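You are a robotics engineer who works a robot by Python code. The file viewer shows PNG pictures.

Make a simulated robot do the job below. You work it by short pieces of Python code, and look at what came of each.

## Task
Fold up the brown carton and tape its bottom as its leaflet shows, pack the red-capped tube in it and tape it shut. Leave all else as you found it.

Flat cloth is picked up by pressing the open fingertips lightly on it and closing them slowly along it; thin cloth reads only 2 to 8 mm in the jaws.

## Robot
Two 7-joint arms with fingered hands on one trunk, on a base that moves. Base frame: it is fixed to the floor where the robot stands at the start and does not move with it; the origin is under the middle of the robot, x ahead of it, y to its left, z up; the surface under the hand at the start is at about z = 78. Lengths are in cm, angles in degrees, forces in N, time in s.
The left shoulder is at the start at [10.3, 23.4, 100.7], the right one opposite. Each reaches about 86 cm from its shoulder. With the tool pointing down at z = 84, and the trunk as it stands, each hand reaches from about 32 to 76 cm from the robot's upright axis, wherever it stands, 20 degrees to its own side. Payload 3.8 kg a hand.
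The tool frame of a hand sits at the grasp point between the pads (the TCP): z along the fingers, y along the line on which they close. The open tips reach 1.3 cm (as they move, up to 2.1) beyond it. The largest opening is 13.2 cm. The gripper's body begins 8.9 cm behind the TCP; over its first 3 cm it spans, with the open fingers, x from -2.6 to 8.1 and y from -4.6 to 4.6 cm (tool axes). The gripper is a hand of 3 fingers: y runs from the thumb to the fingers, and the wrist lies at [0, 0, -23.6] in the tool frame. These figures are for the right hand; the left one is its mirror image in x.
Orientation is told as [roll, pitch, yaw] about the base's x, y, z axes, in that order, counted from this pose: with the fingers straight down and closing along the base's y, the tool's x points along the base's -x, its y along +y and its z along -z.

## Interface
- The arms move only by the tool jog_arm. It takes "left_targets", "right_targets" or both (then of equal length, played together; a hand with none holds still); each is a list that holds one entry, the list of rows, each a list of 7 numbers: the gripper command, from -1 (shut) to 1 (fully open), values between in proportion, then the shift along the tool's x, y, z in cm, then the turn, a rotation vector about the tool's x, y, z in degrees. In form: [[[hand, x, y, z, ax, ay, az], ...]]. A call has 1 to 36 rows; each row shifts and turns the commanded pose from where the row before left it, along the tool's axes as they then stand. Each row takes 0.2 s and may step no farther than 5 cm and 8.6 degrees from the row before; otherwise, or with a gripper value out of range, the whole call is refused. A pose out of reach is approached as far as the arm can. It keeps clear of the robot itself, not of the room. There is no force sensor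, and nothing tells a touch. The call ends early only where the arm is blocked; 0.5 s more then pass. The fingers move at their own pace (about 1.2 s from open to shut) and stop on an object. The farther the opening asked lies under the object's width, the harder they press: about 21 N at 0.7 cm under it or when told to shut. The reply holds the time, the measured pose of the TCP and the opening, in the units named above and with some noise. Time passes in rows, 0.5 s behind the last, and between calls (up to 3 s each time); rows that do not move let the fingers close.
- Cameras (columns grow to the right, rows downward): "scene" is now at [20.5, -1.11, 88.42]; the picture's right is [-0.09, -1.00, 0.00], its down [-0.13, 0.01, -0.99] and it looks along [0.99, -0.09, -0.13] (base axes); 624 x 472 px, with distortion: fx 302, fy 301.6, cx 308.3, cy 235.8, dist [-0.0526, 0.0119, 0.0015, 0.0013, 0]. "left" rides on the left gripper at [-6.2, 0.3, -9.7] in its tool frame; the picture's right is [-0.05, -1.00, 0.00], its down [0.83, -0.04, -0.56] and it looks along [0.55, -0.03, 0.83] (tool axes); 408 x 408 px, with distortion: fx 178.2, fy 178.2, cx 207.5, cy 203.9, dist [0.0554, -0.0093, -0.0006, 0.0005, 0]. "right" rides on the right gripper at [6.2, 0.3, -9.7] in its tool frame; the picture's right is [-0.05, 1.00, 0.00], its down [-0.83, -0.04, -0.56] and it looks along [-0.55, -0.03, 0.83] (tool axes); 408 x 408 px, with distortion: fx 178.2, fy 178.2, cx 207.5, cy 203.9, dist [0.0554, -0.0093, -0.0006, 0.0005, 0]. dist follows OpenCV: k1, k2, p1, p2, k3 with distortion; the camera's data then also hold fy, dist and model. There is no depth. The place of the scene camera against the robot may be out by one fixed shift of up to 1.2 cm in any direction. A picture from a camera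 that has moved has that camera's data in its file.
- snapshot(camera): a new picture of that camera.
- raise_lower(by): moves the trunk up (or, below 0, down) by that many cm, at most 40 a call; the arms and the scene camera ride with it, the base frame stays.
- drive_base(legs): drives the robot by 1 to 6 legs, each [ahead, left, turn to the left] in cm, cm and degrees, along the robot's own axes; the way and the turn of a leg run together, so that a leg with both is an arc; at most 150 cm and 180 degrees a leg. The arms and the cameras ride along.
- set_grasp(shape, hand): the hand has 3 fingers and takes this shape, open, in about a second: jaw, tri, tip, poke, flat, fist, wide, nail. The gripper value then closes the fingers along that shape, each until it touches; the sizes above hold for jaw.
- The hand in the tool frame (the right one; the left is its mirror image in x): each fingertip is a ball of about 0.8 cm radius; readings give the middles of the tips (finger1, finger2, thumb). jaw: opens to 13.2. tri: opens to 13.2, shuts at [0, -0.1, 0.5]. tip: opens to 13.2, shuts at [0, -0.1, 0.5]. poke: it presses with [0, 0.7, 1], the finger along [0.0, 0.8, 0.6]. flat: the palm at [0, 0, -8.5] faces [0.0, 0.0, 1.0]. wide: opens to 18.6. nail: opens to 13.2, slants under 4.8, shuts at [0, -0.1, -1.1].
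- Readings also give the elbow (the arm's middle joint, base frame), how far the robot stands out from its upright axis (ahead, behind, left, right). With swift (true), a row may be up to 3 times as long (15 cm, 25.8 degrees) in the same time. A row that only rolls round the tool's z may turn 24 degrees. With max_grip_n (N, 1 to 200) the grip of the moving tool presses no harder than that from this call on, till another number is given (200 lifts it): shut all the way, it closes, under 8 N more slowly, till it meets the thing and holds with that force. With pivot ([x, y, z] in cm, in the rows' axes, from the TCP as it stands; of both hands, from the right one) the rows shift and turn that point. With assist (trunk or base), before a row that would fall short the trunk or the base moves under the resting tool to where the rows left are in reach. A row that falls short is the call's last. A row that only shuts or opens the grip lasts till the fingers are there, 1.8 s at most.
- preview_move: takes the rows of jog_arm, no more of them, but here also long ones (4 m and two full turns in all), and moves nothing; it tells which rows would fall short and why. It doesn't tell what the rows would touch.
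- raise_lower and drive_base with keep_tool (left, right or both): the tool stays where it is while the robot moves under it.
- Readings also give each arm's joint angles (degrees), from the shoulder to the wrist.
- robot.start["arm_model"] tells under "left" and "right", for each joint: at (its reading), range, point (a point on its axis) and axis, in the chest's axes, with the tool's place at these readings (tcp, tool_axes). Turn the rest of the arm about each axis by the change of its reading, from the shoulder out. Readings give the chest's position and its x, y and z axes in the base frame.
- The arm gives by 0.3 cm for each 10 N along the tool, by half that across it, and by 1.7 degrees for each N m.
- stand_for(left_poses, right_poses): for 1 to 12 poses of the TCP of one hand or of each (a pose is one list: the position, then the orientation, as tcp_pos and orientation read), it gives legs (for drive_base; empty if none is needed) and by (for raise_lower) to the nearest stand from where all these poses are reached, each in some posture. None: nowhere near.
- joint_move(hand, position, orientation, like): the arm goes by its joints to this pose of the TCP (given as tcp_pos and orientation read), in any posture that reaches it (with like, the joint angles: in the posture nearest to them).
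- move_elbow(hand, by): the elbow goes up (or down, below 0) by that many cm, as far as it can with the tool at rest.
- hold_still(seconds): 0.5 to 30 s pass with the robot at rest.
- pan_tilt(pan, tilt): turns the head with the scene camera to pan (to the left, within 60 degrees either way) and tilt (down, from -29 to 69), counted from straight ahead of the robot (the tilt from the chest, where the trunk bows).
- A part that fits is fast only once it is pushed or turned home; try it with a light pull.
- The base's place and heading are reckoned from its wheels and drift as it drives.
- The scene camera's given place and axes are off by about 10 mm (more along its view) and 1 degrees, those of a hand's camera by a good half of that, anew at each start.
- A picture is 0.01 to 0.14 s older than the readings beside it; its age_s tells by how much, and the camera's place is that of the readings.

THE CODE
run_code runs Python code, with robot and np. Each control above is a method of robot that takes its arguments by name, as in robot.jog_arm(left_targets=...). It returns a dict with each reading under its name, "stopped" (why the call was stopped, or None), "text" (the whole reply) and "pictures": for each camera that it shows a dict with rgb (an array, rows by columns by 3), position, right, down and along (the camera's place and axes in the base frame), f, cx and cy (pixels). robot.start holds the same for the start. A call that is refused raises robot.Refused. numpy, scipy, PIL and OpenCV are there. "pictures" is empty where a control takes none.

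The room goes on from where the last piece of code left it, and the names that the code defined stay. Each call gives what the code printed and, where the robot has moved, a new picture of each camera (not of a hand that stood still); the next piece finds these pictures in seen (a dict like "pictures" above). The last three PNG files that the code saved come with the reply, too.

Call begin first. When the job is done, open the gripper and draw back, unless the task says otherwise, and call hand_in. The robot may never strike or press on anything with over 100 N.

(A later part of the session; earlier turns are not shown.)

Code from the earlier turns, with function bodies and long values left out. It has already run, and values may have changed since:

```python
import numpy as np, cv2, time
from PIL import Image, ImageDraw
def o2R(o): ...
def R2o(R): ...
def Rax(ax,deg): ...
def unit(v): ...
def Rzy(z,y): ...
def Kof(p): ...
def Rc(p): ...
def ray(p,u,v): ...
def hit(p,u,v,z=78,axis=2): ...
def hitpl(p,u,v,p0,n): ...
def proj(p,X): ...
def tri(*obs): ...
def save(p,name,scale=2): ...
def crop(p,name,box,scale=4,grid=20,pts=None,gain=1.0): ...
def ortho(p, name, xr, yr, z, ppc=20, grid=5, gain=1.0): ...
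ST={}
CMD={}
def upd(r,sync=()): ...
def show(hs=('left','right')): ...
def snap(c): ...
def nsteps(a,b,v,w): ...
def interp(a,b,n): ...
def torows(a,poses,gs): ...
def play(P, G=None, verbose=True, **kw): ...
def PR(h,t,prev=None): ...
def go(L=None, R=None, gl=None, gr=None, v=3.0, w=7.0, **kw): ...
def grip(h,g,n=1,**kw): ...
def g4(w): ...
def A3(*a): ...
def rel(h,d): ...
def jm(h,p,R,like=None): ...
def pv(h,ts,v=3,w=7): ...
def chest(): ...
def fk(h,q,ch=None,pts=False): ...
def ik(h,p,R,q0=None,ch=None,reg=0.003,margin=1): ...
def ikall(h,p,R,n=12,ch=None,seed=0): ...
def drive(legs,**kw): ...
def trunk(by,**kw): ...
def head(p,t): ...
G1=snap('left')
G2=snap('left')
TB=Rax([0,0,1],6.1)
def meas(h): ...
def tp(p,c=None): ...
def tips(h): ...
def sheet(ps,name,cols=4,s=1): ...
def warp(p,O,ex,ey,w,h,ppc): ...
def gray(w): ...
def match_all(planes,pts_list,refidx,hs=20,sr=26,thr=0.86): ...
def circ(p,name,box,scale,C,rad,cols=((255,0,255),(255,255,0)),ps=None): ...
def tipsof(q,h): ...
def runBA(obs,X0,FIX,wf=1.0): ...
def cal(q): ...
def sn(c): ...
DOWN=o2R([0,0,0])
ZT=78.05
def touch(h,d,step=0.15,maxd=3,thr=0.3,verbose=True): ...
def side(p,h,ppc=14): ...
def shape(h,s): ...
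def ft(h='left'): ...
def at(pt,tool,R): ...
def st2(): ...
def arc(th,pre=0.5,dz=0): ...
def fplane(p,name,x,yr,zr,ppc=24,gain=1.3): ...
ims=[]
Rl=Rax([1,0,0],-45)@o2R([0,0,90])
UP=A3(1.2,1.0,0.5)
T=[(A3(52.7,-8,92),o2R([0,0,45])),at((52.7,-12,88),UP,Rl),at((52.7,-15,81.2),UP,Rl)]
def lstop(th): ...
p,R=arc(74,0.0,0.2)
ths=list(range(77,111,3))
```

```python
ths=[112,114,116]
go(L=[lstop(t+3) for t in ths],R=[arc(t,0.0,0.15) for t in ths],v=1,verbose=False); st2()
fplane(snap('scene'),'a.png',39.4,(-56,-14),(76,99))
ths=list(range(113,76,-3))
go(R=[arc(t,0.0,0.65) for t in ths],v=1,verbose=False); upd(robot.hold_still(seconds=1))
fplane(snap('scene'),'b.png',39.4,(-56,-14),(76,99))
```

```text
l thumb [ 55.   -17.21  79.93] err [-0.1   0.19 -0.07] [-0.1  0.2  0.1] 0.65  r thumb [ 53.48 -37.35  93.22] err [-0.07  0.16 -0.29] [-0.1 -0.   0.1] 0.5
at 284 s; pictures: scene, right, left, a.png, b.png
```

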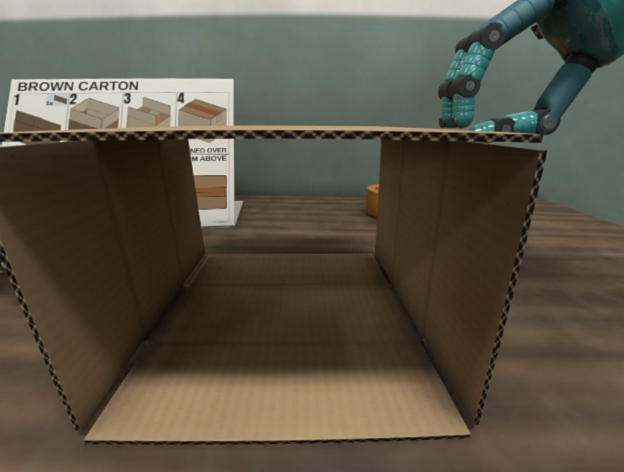

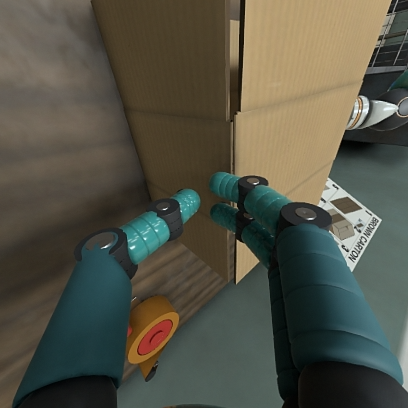

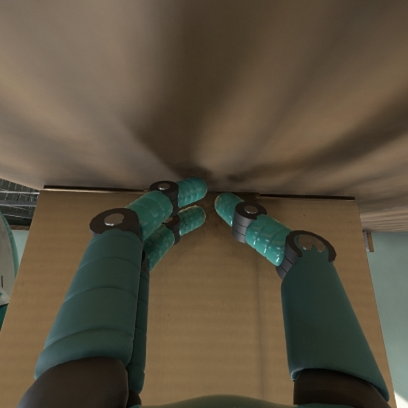

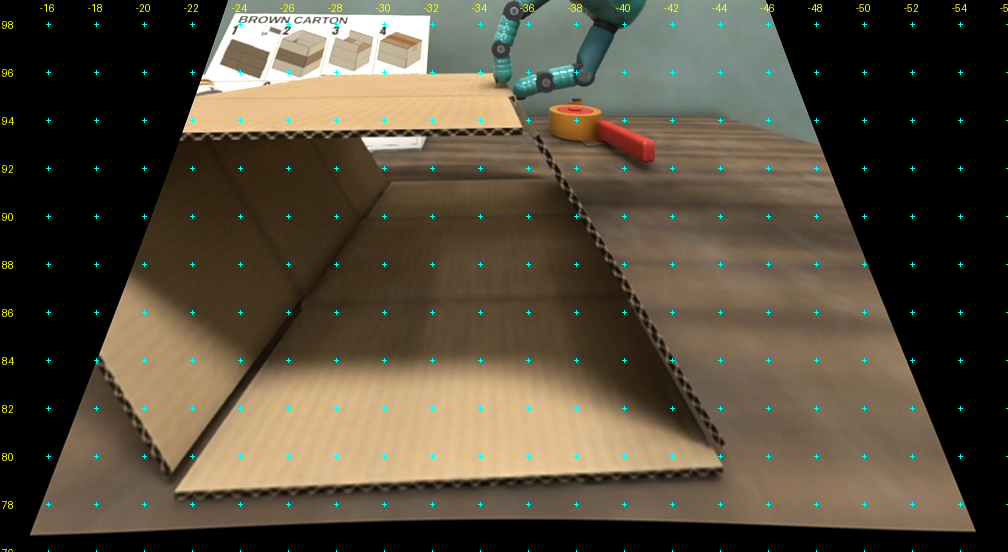

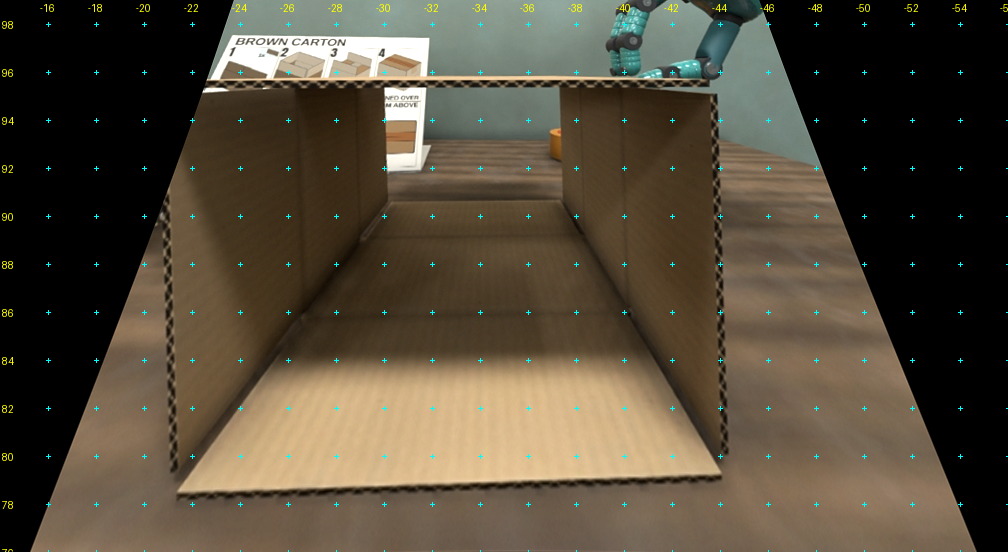

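```python
go(L=[rel('left',[0,6,6]),(A3(50,-6,98),o2R([0,0,30]))],R=[rel('right',[0,-4,3]),(A3(55,-60,100),o2R([10,0,0]))],verbose=False)
grip('right',1,verbose=False)
GP=[]
for t in [(A3(66,-58,92),o2R([0,0,0])),(A3(72,-66,92),o2R([20,-10,20])),(A3(74,-54,93),o2R([-10,-10,-25]))]:
    print(ik('right',*t)[1])
    go(R=t,verbose=False); upd(robot.hold_still(seconds=0.5)); GP.append(snap('right'))
sheet(GP,'a.png',3,1.3)
```

```text
0.0019170370703442874
0.006143711536785169
0.0035541506799183667
at 296 s; pictures: scene, right, left, a.png
```

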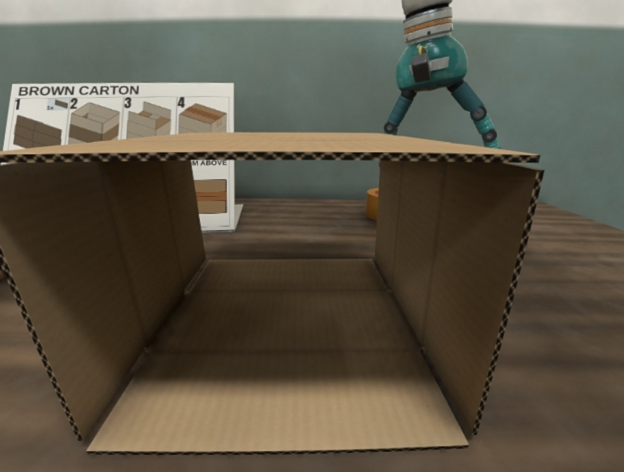

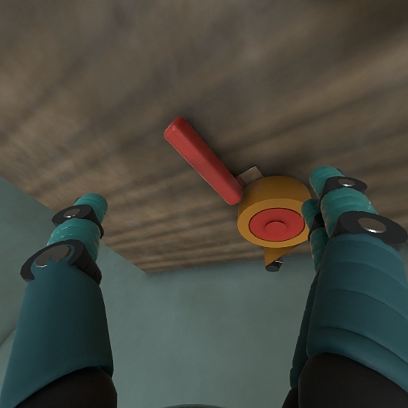

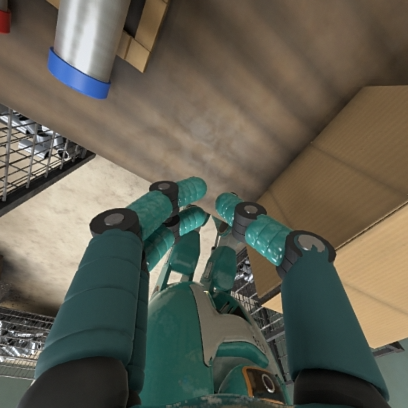

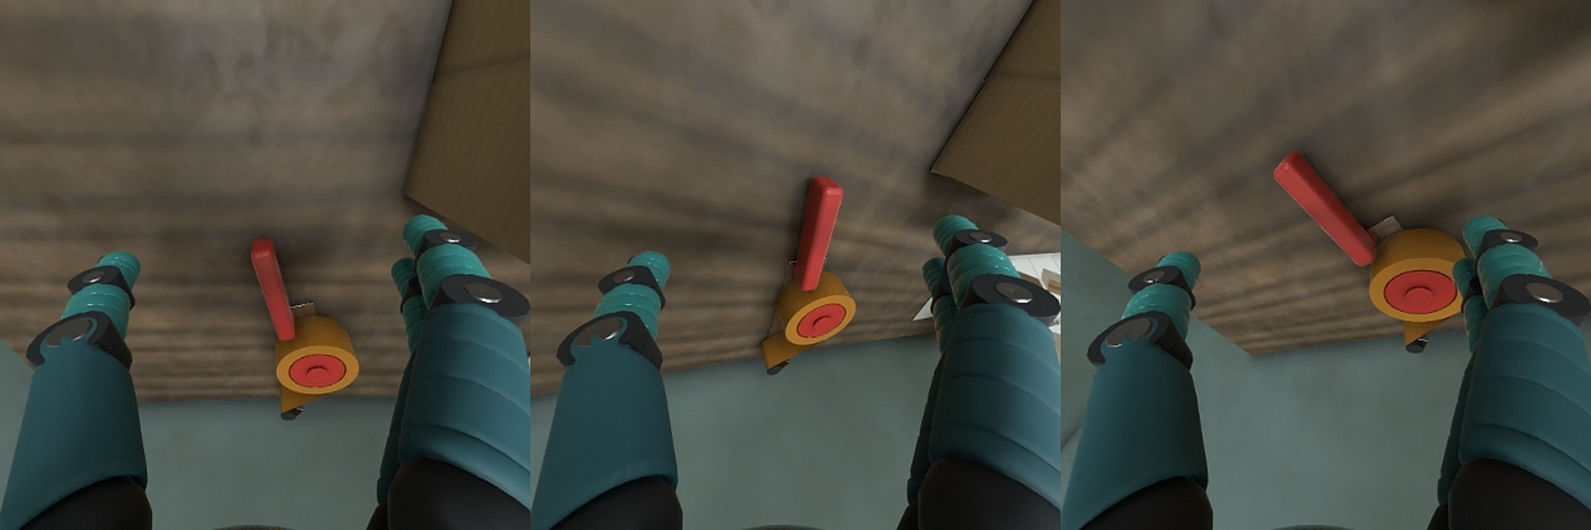

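```python
crop(GP[0],'a.png',(170,170,300,330),6,grid=10,gain=1.4)
crop(GP[1],'b.png',(160,125,270,295),6,grid=10,gain=1.4)
crop(GP[2],'c.png',(155,105,325,280),6,grid=10,gain=1.4)
```

```text
at 296 s; pictures: a.png, b.png, c.png
```

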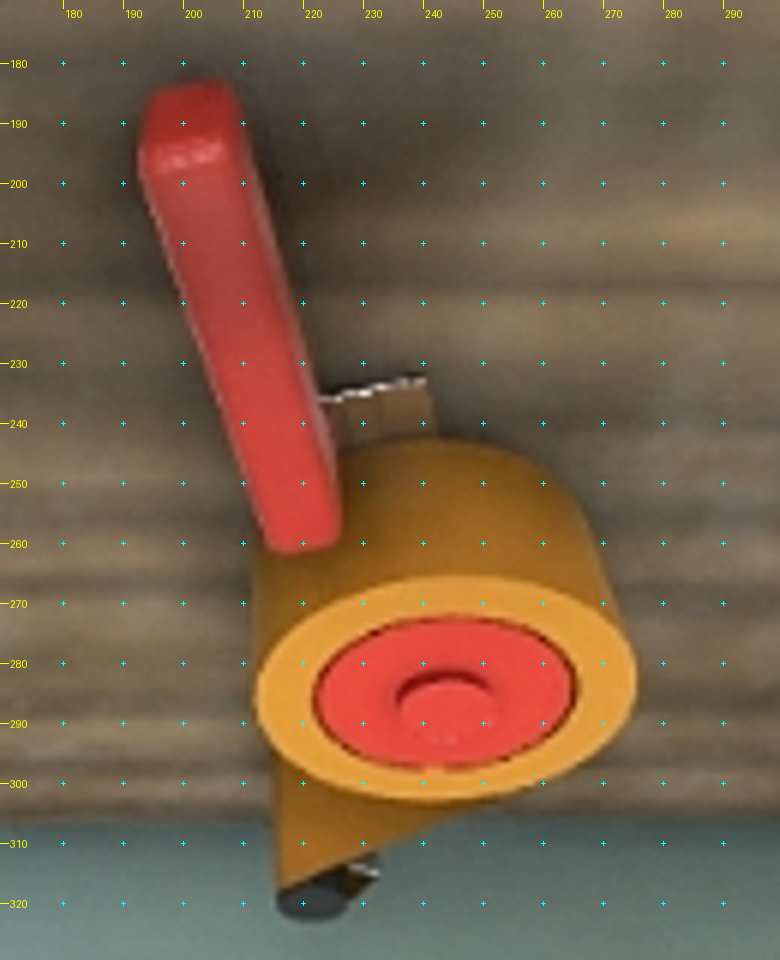

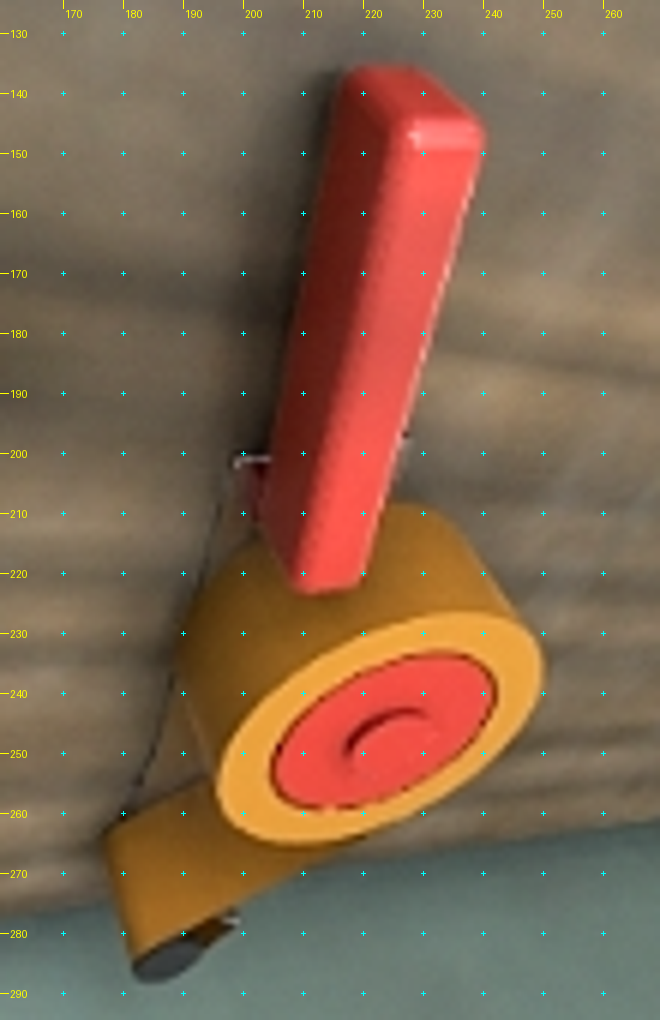

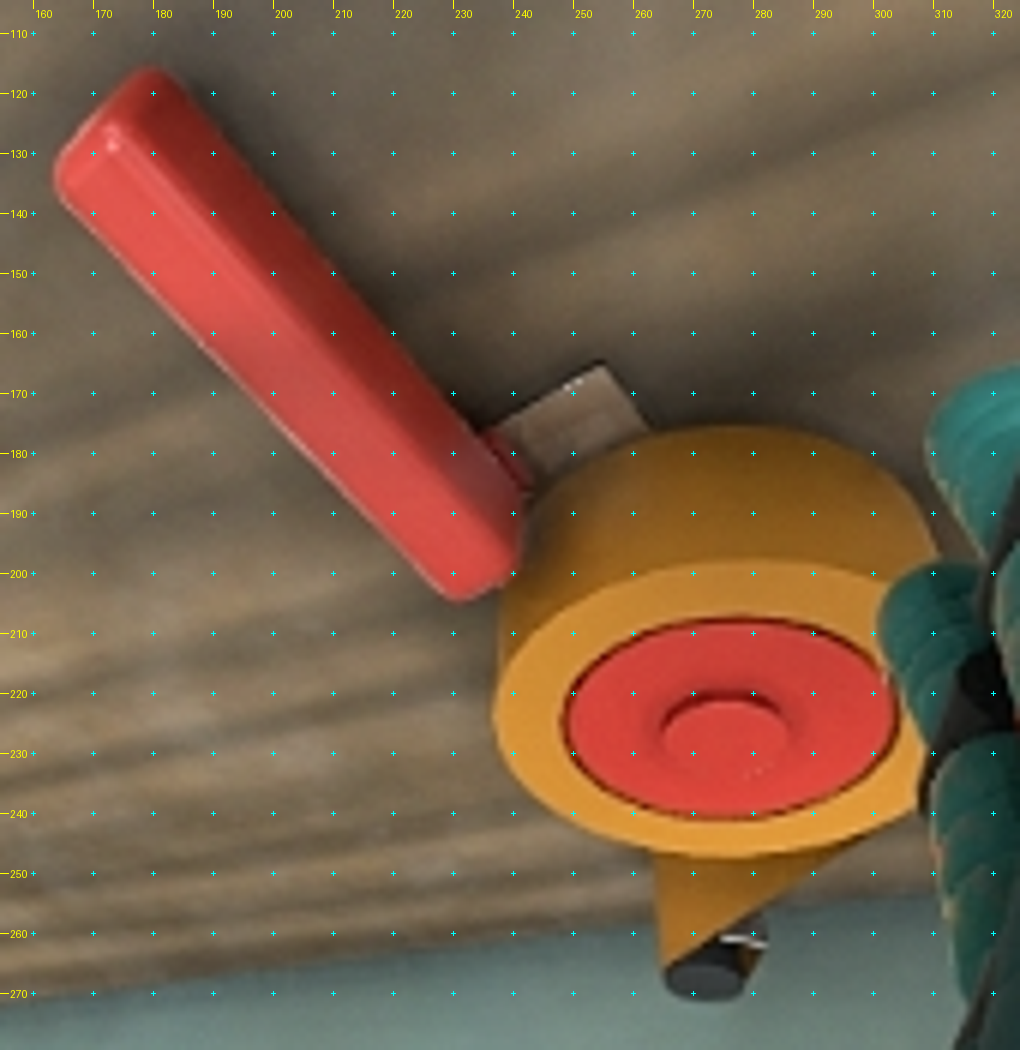

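```python
def t3(*uv): return tri(*[(p,u,v) for p,(u,v) in zip(GP,uv)])
print('knob',t3((243.8,288.2),(225,249.5),(275.5,228)))
print('roller',t3((221.5,320),(187.3,284.5),(271.5,268)))
print('handle tail top',t3((201,196),(233,147.5),(169.5,131)))
print('handle front top',t3((219.5,260),(213.8,222),(233.5,202)))
print('blade tip',t3((232,315),(199,278),(282,262)))
ortho(GP[2],'a.png',(64,102),(-66,-42),82.8,ppc=28,grid=2,gain=1.3)
ortho(GP[2],'b.png',(84,102),(-62,-46),83.8,ppc=50,grid=1,gain=1.5)
g1=tp(G1); g2=tp(G2); g1['cam']=g2['cam']='left'; cal(g1); cal(g2)
print(tri((g1,190.5,141.5),(g2,220.6,168.2)),tri((g1,202,215.5),(g2,253.5,254)))
print('blade',tri((g1,182.7,155.6),(g2,212.8,182.6)),tri((g1,190.3,155.8),(g2,222.3,183)))
ortho(g2,'c.png',(84,102),(-62,-46),83.8,ppc=50,grid=1,gain=1.5)
```

```text
knob (array([ 88.79, -52.35,  83.86]), [0.1, 0.09, 0.04])
roller (array([100.31, -56.29,  83.48]), [0.12, 0.05, 0.07])
handle tail top (array([ 71.03, -58.56,  82.31]), [0.11, 0.04, 0.09])
handle front top (array([ 83.18, -56.36,  82.44]), [0.1, 0.05, 0.06])
blade tip (array([ 98.85, -54.06,  83.29]), [0.09, 0.03, 0.06])
(array([ 99.8 , -55.82,  84.  ]), [0.06, 0.06]) (array([ 88.62, -52.07,  84.23]), [0.02, 0.02])
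blade (array([ 98.46, -53.84,  83.48]), [0.01, 0.01]) (array([ 97.77, -54.79,  83.65]), [0.04, 0.04])
at 296 s; pictures: a.png, b.png, c.png
```

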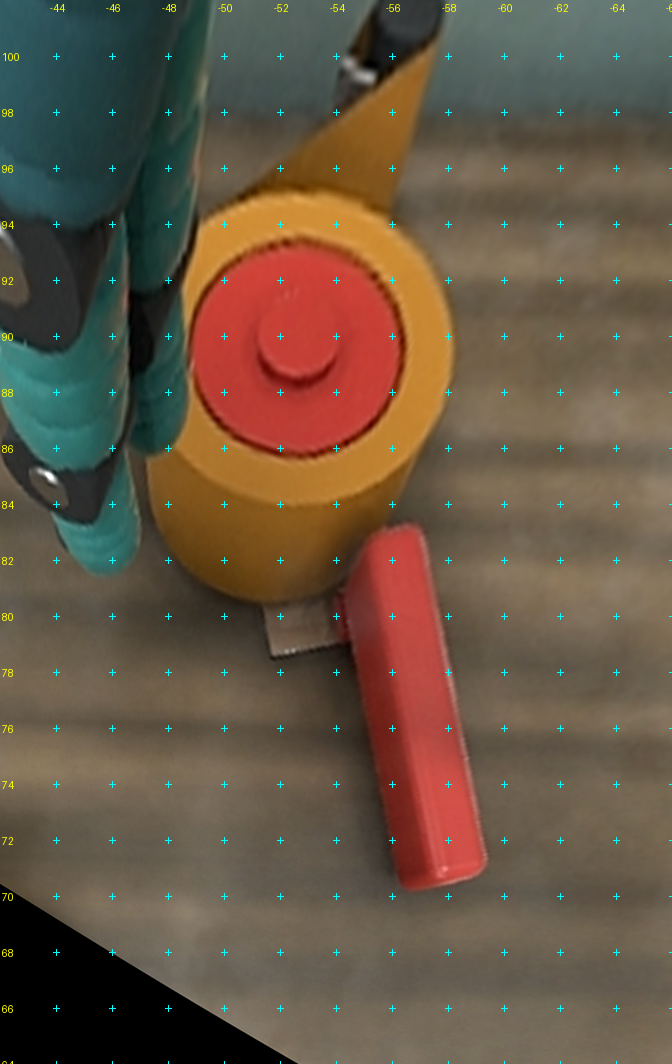

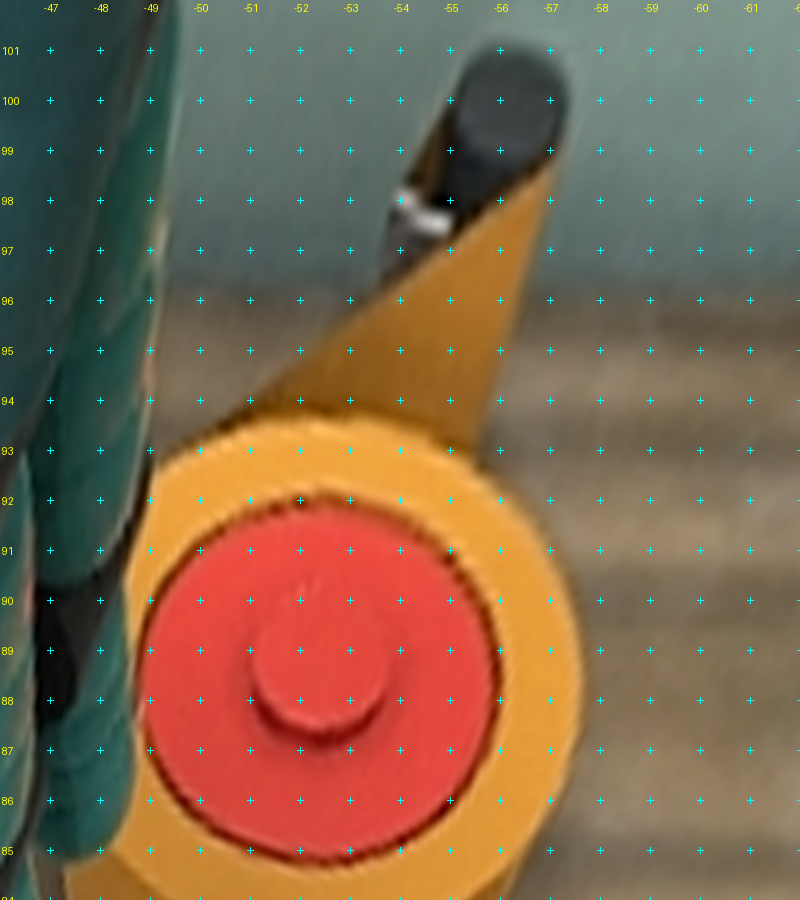

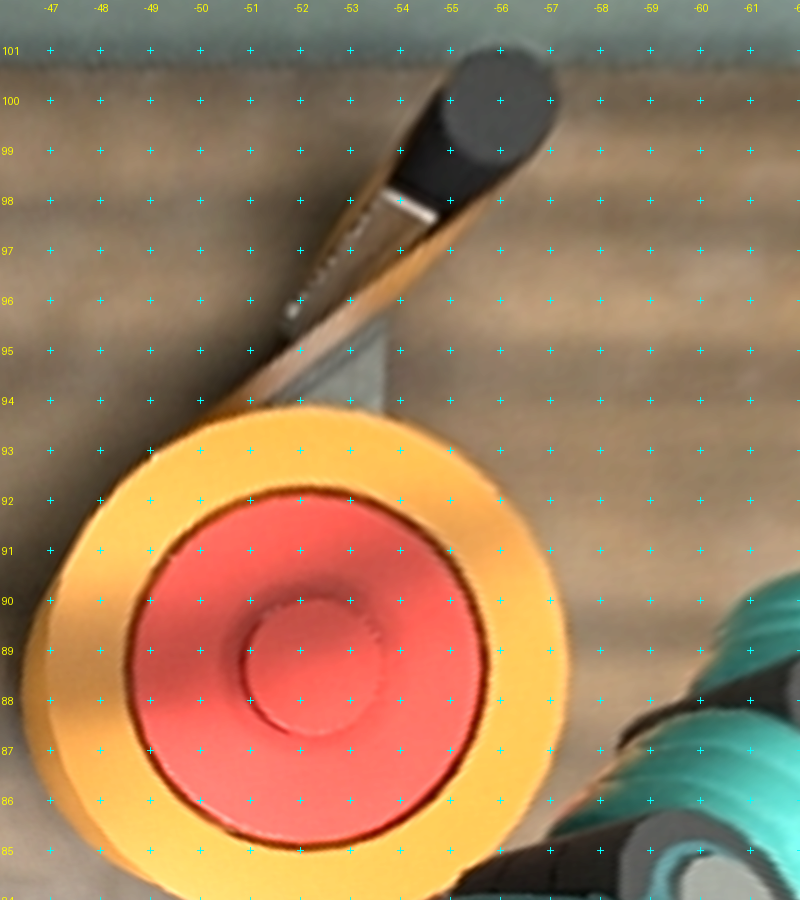

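```python
hang=10.3; hdir=A3(np.cos(np.radians(hang)),np.sin(np.radians(hang)),0); tdir=A3(-hdir[1],hdir[0],0)
ROLL0=A3(100.15,-56.2,80.95)
gp=ROLL0-18.9*hdir+2.85*tdir; print(gp)
Rg=o2R([0,0,hang])
print(chest(),ST['trunk travel left (down, up)'])
def base_xy(): b=ST['robot x, y, heading']; return TB@A3(b[0],b[1],0),b[2]+6.1
def chest_after(dx,dy,turn,ch=None):
    c,C=ch or chest(); b,_=base_xy(); M=Rax([0,0,1],turn); return b+A3(dx,dy,0)+M@(c-b),M@C
for a in [(0,0,0),(4,0,0),(7,0,0),(4,0,10),(4,-6,12),(2,-10,20)]:
    q,e=ik('right',gp+A3(0,0,0.45),Rg,ch=chest_after(*a)); print(a,q.round(),round(e,2))
print(robot.stand_for(right_poses=[[float(x) for x in np.r_[TB.T@(gp+A3(0,0,.45)),R2o(TB.T@Rg)]]]))
```

```text
[ 81.04 -56.78  80.95]
(array([  8.91, -34.57, 110.73]), array([[ 0.92,  0.  ,  0.39],
       [-0.  ,  1.  , -0.  ],
       [-0.39,  0.  ,  0.92]])) [-40.4, 7.7]
(0, 0, 0) [106.  26. -80.  11.  95. -76. -93.] 3.65
(4, 0, 0) [106.  26. -75.  11.  91. -82. -93.] 1.05
(7, 0, 0) [102.  37. -73.  35.  88. -84. -81.] 0.0
(4, 0, 10) [ 97.  52. -72.  43.  90. -84. -78.] 0.0
(4, -6, 12) [ 98.  50. -73.  46.  90. -84. -71.] 0.0
(2, -10, 20) [ 95.  57. -72.  50.  91. -83. -67.] 0.0
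{'stopped': None, 'text': 'legs: [[15.0, 0.0, 0.0]]\nby: -10.0', 'legs': [[15.0, 0.0, 0.0]], 'by': -10.0, 'pictures': {}}
at 296 s; pictures: scene
```

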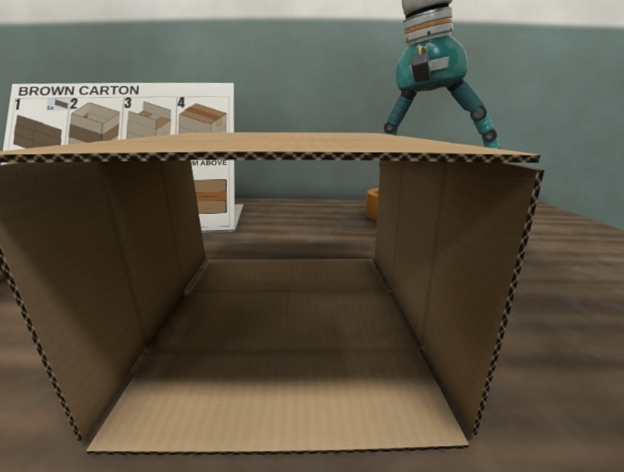

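```python
go(R=(A3(62,-68,104),o2R([0,0,-8])),L=(A3(48,-4,104),o2R([0,-20,0])),verbose=False)
drive([[2.5,-12,18]]); print(base_xy()); head(-25,28)
grip('right',g4(7),verbose=False)
go(R=[(gp+A3(-6,-1,14),Rg),(gp+A3(-3,-0.5,7),Rg)])
upd(robot.hold_still(seconds=0.5)); P=snap('right'); ortho(P,'a.png',(66,96),(-66,-46),82.35,ppc=30,grid=2,gain=1.3)
```

```text
None [] [4.95, -46.7, 10.9] [61.1, 28.0, 60.6, 52.2]
(array([  9.88, -45.91,   0.  ]), 17.0)
R p [ 77.95 -57.08  88.03] z [-0.  0. -1.] y [-0.18  0.98  0.  ] w 6.96 err [-0.1   0.2   0.08] [0.1 0.  0.2] q [101.0, 64.1, -71.6, 70.3, 93.1, -88.7, -54.2]
at 306 s; pictures: scene, right, left, a.png
```

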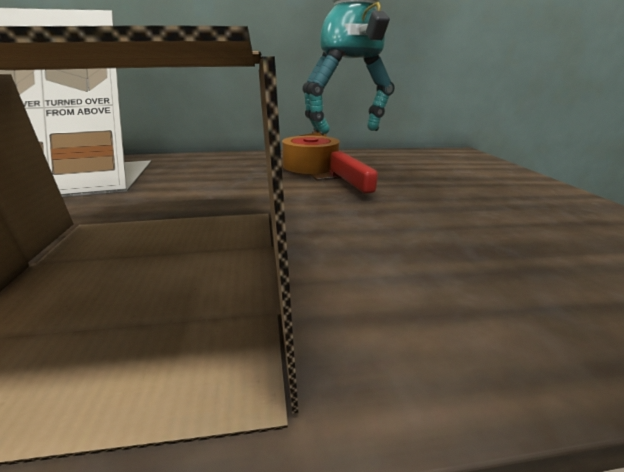

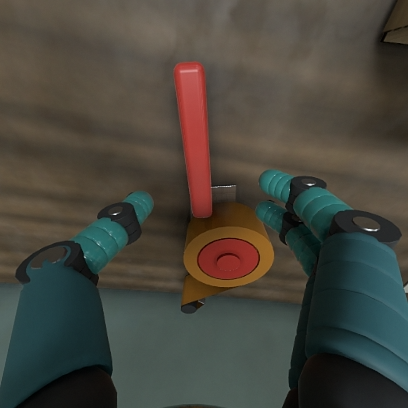

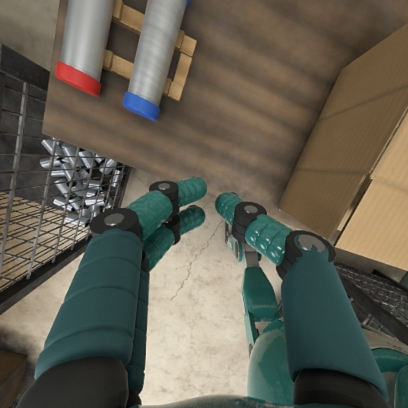

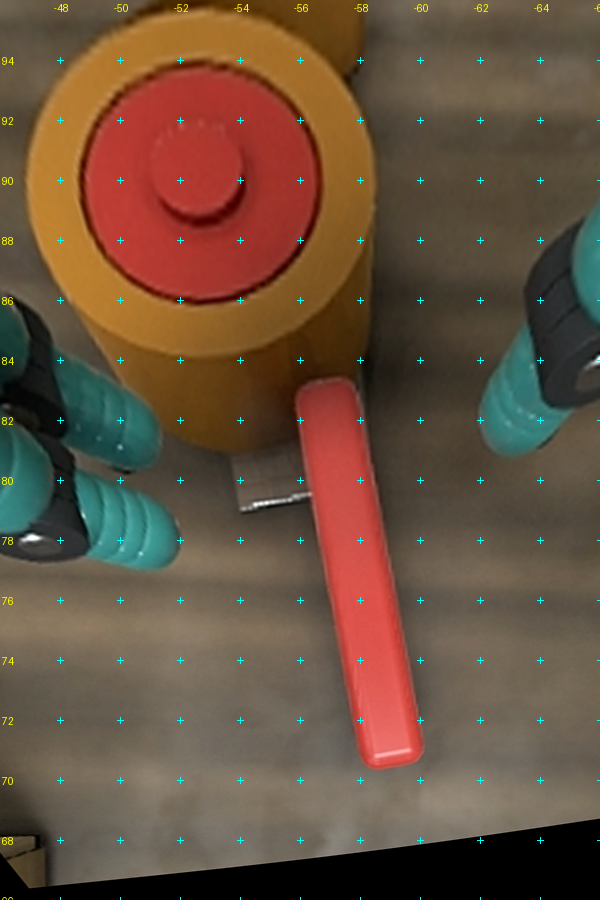

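```python
hang=9.9; hdir=A3(np.cos(np.radians(hang)),np.sin(np.radians(hang)),0); tdir=A3(-hdir[1],hdir[0],0)
gp=A3(81.1,-57.3,81.35); Rg=o2R([0,0,hang]); GUNHOME=dict(gp=gp.copy(),Rg=Rg.copy(),base=base_xy())
grip('right',g4(4.5),verbose=False)
go(R=[(gp+A3(0,0,5),Rg),(gp,Rg)],v=1.5)
grip('right',-1); upd(robot.hold_still(seconds=1)); ft('right'); show(['right'])
Pg0=snap('right'); S0_=snap('scene')
go(R=rel('right',[0,0,2.5]),v=0.5); ft('right')
Pg1=snap('right'); S1_=snap('scene')
crop(S1_,'a.png',(250,60,420,220),6,grid=0)
```

```text
R p [ 80.94 -57.1   81.57] z [-0.  0. -1.] y [-0.17  0.99  0.  ] w 4.55 err [-0.16  0.2   0.22] [ 0.2  0.  -0. ] q [96.4, 56.3, -71.7, 56.3, 90.1, -83.5, -61.5]
R p [ 80.94 -57.1   81.56] z [-0.    0.01 -1.  ] y [-0.17  0.99  0.01] w 1.9 err [-0.16  0.2   0.21] [ 0.3  0.1 -0. ] q [96.4, 56.3, -71.7, 56.3, 90.1, -83.5, -61.5]
311.8 1.9 [[1.19, 1.49, 0.5], [-1.26, 1.63, 0.51], [-0.04, -1.81, 0.27]]
R p [ 80.93 -57.09  81.56] z [-0.    0.01 -1.  ] y [-0.17  0.99  0.01] w 1.9 err [-0.17  0.21  0.21] [ 0.3  0.1 -0. ] q [96.4, 56.3, -71.7, 56.4, 90.1, -83.5, -61.5]
R p [ 81.   -57.17  84.03] z [-0.  0. -1.] y [-0.17  0.99  0.  ] w 1.85 err [-0.1   0.13  0.18] [ 0.2  0.  -0. ] q [100.2, 58.1, -73.9, 57.8, 92.5, -85.2, -60.9]
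313.3 1.85 [[1.23, 1.62, 0.45], [-1.25, 1.61, 0.54], [-0.02, -1.69, 0.28]]
at 313 s; pictures: scene, right, a.png
```

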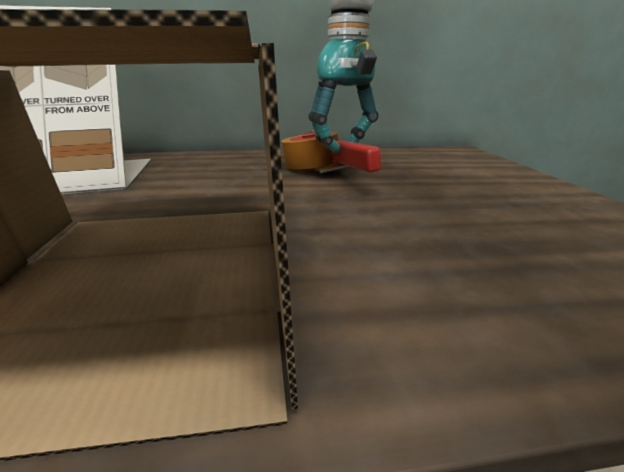

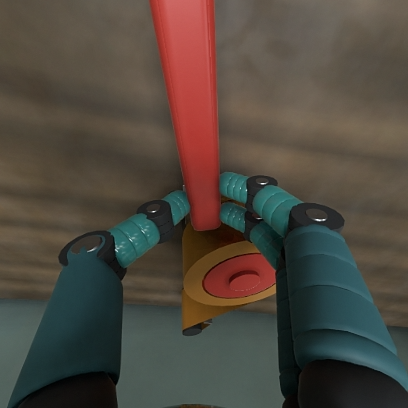

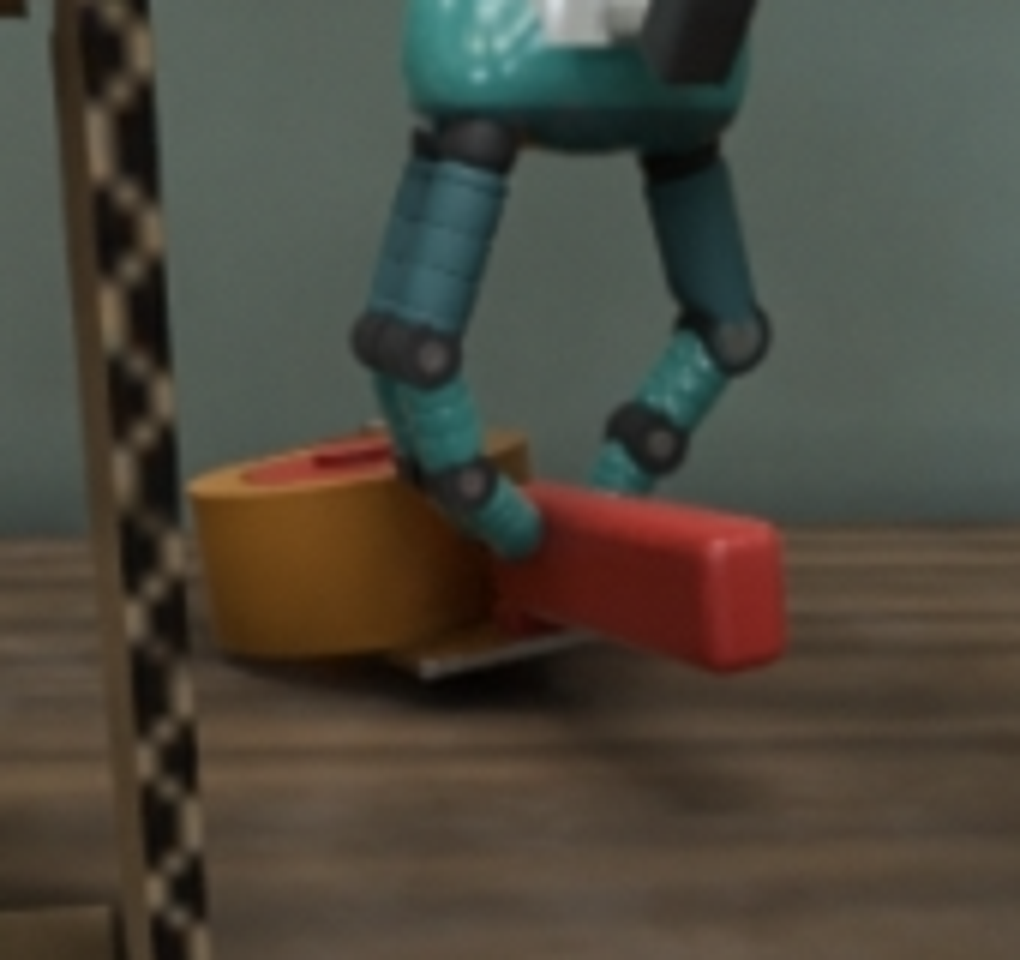

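```python
ims=[]
def cr(p,box,s=3): 
    im=Image.fromarray(p['rgb']).crop(box); return {'rgb':np.array(im.resize((int(im.width*s),int(im.height*s)),Image.BICUBIC))}
ims.append(cr(S0_,(260,80,400,210),3.5)); ims.append(cr(S1_,(260,80,400,210),3.5))
go(R=rel('right',[0,0,1.2]),v=0.4); ft('right'); upd(robot.hold_still(seconds=1)); ims.append(cr(snap('scene'),(260,80,400,210),3.5))
sheet(ims,'a.png',3)
```

```text
R p [ 80.96 -57.18  85.13] z [-0.  0. -1.] y [-0.17  0.99  0.  ] w 1.84 err [-0.14  0.12  0.08] [ 0.1  0.  -0. ] q [101.1, 58.5, -73.5, 58.0, 92.6, -86.6, -60.8]
314.2 1.84 [[1.23, 1.62, 0.45], [-1.25, 1.61, 0.54], [-0.02, -1.69, 0.28]]
at 315 s; pictures: scene, right, a.png
```

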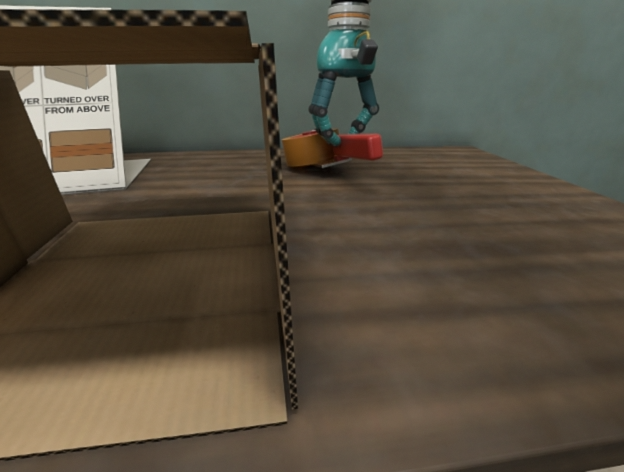

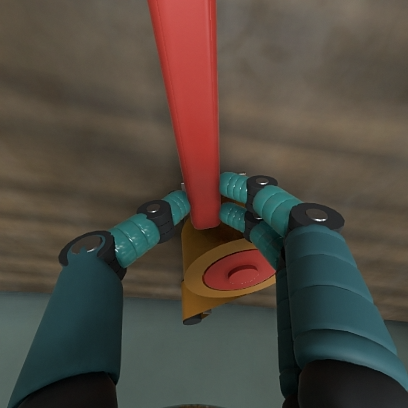

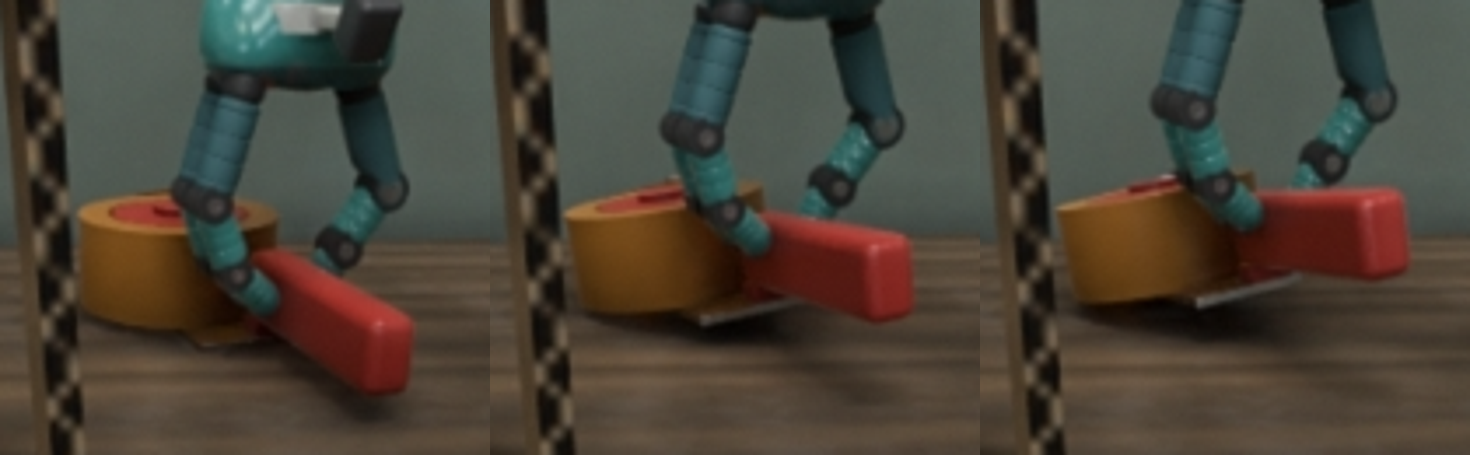

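```python
go(R=(gp,Rg),v=0.5); ft('right')
grip('right',g4(4.5),verbose=False)
go(R=rel('right',[3,0.5,6]),v=1.5,verbose=False); upd(robot.hold_still(seconds=0.5))
Pa=snap('right'); ortho(Pa,'a.png',(68,96),(-64,-46),82.35,ppc=36,grid=2,gain=1.3)
ortho(Pa,'b.png',(76,96),(-62,-46),83.3,ppc=45,grid=1,gain=1.3)
```

```text
R p [ 80.96 -57.24  82.33] z [ 0.01  0.   -1.  ] y [-0.17  0.99  0.  ] w 1.88 err [-0.14  0.06  0.98] [ 0.3 -0.4 -0.1] q [98.0, 57.5, -73.1, 57.6, 91.3, -83.3, -60.8]
317.2 1.88 [[1.16, 1.42, 0.55], [-1.19, 1.36, 0.48], [-0.01, -1.87, 0.44]]
at 320 s; pictures: scene, right, a.png, b.png
```

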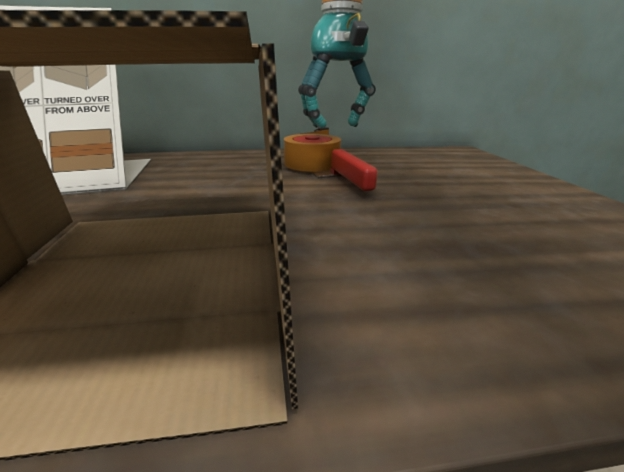

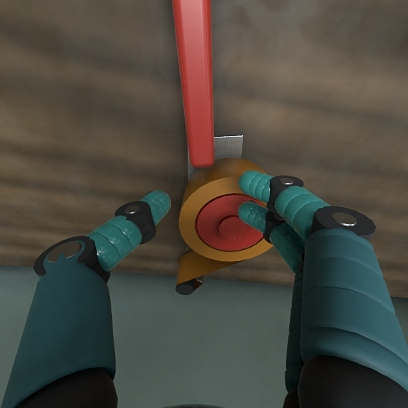

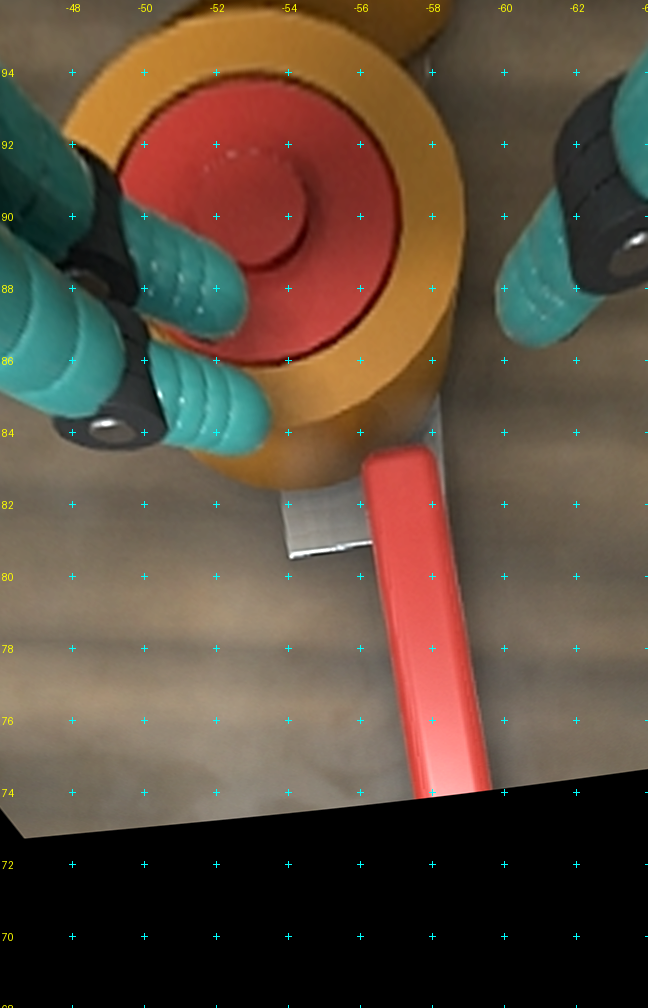

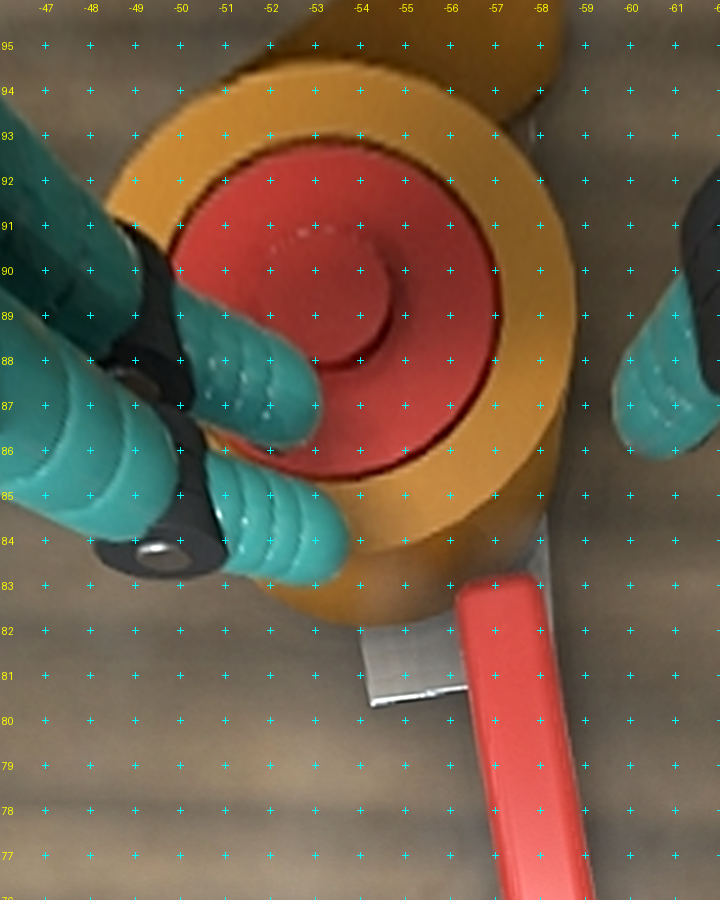

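```python
gp=A3(81.3,-57.45,81.1); Rg=o2R([0,0,9.0])
go(R=[(gp+A3(0,0,5),Rg),(gp,Rg)],v=1.5)
grip('right',-1,verbose=False); upd(robot.hold_still(seconds=1)); ft('right')
Pg0=snap('right')
z=81.2
go(R=[(A3(72,-61,z),o2R([0,0,-10])),(A3(62,-66,z),o2R([0,0,-50])),(A3(57,-68,z),o2R([0,0,-90]))],v=1.2,w=4)
ft('right'); head(-45,28)
```

```text
R p [ 81.14 -57.13  81.25] z [ 0.  0. -1.] y [-0.16  0.99  0.  ] w 4.49 err [-0.16  0.32  0.15] [ 0.1 -0.1  0.1] q [97.4, 56.4, -73.2, 56.1, 91.0, -83.0, -60.8]
324.9 1.78 [[1.21, 1.62, 0.51], [-1.21, 1.65, 0.55], [-0.09, -1.78, 0.41]]
R p [ 56.98 -67.84  81.29] z [ 0.01  0.01 -1.  ] y [1.   0.01 0.01] w 1.85 err [-0.02  0.16  0.09] [ 0.3 -0.3  0.4] q [83.0, 100.4, -73.3, 127.9, 89.1, -69.0, 66.2]
331.1 1.85 [[1.21, 1.62, 0.51], [-1.21, 1.65, 0.55], [-0.02, -1.69, 0.42]]
at 332 s; pictures: scene, right
```

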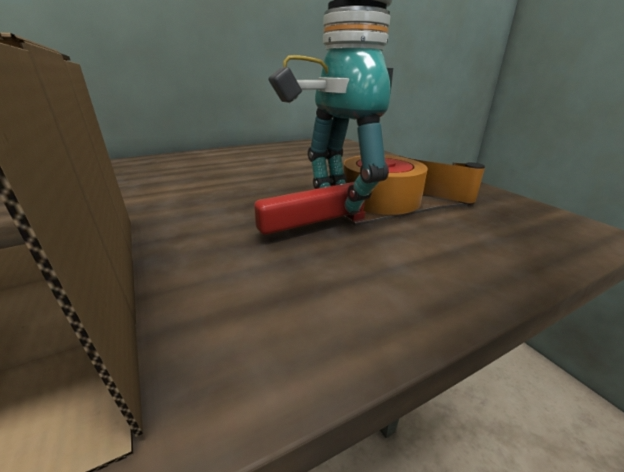

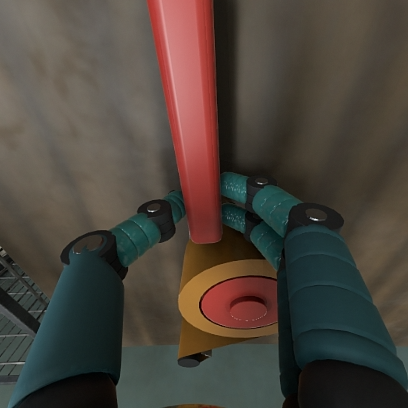

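```python
def pathik(h,poses,q0=None,ch=None,every=1,pr=True):
    q=np.array(q0 if q0 is not None else ST[h+'_joint angles'],float); worst=0
    for i,(p,R) in enumerate(poses):
        q,e=ik(h,p,R,q,ch); worst=max(worst,e)
        if pr and (i%every==0 or i==len(poses)-1): print(i,p.round(1),'z',R[:,2].round(2),q.round(),round(e,2),'elb',fk(h,q,ch,True)[2][3].round())
    return q,worst
def rotabout(pose,pt,ax,deg):
    M=Rax(ax,deg); return (pt+M@(pose[0]-pt),M@pose[1])
def pivot_path(p0,angs):
    P,R=p0; pt=P+R@A3(-19.7,-2.05,0); pt[2]=ZT; ax=R@A3(0.663,0.749,0); n=R@A3(-0.749,0.663,0)
    s=np.sign(np.cross(ax,n)[2])*-1
    return [rotabout(p0,pt,ax,s*a) for a in angs]
park=(A3(62,-71,81.2),o2R([0,0,-150]))
PP=pivot_path(park,range(0,70,5))
Rwork=Rzy([0,1,0],[1,0,0]); print(Rwork)
end=(PP[-1][0]+A3(-3,0,14),Rwork)
path=interp(CMD['right'],park,6)+PP+interp(PP[-1],(PP[-1][0]+A3(0,0,6),PP[-1][1]),2)+interp((PP[-1][0]+A3(0,0,6),PP[-1][1]),end,8)
pathik('right',path,every=2)
pv('right',path)
```

```text
[[0. 1. 0.]
 [0. 0. 1.]
 [1. 0. 0.]]
0 [ 57.8 -68.5  81.2] z [ 0.  0. -1.] [ 83. 100. -73. 125.  90. -69.  74.] 0.0 elb [ 43. -92. 115.]
2 [ 59.5 -69.5  81.2] z [ 0.  0. -1.] [ 83. 100. -74. 122.  91. -69.  90.] 0.0 elb [ 43. -92. 115.]
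4 [ 61.2 -70.5  81.2] z [ 0.  0. -1.] [ 83. 100. -74. 118.  93. -69. 106.] 0.0 elb [ 43. -92. 115.]
6 [ 62.  -71.   81.2] z [ 0.  0. -1.] [ 83. 100. -74. 116.  93. -69. 114.] 0.0 elb [ 43. -92. 115.]
8 [ 61.8 -71.7  83.5] z [ 0.06  0.16 -0.98] [ 82. 109. -74. 117. 102. -58. 105.] 0.0 elb [ 39. -94. 118.]
10 [ 61.4 -72.8  85.6] z [ 0.11  0.32 -0.94] [ 82. 117. -78. 118. 116. -49.  89.] 0.0 elb [ 36. -95. 120.]
12 [ 60.9 -74.2  87.5] z [ 0.16  0.47 -0.87] [ 85. 123. -86. 116. 134. -43.  69.] 0.0 elb [ 32. -95. 121.]
14 [ 60.4 -75.9  89.1] z [ 0.2   0.61 -0.77] [ 92. 127. -97. 113. 151. -44.  49.] 0.0 elb [ 30. -96. 121.]
16 [ 59.7 -77.8  90.3] z [ 0.24  0.73 -0.64] [ 103.  130. -111.  107.  163.  -51.   34.] 0.0 elb [ 28. -97. 120.]
18 [ 59.  -79.9  91.2] z [ 0.27  0.82 -0.5 ] [ 126.  136. -129.  100.  163.  -61.   30.] 0.0 elb [ 25. -98. 115.]
20 [ 58.6 -81.   94.5] z [ 0.29  0.86 -0.42] [ 131.  140. -128.   97.  162.  -67.   33.] 0.0 elb [ 23. -98. 113.]
22 [ 58.3 -81.   98.5] z [ 0.27  0.89 -0.36] [ 133.  142. -124.   97.  163.  -72.   32.] 0.0 elb [ 23. -98. 113.]
24 [ 57.5 -81.  100.5] z [ 0.23  0.94 -0.24] [ 143.  144. -127.   93.  163.  -80.   23.] 0.0 elb [ 23. -98. 109.]
26 [ 56.8 -81.  102.5] z [ 0.15  0.98 -0.13] [ 153.  146. -130.   88.  163.  -88.   16.] 0.0 elb [ 24. -98. 107.]
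28 [ 56.  -81.  104.5] z [ 0.06  1.   -0.04] [ 163.  146. -133.   83.  163.  -97.    9.] 0.37 elb [ 26. -97. 105.]
29 [ 55.6 -81.  105.5] z [-0.  1.  0.] [ 168.  146. -134.   81.  163. -101.    6.] 0.49 elb [ 27. -97. 104.]
every row is in reach
right fingertips at the last pose, as now bent (base frame): [[48.3, -86.1, 106.9], [48.3, -86.1, 104.5], [45.0, -85.8, 105.7]]
at 332 s; pictures: scene
```

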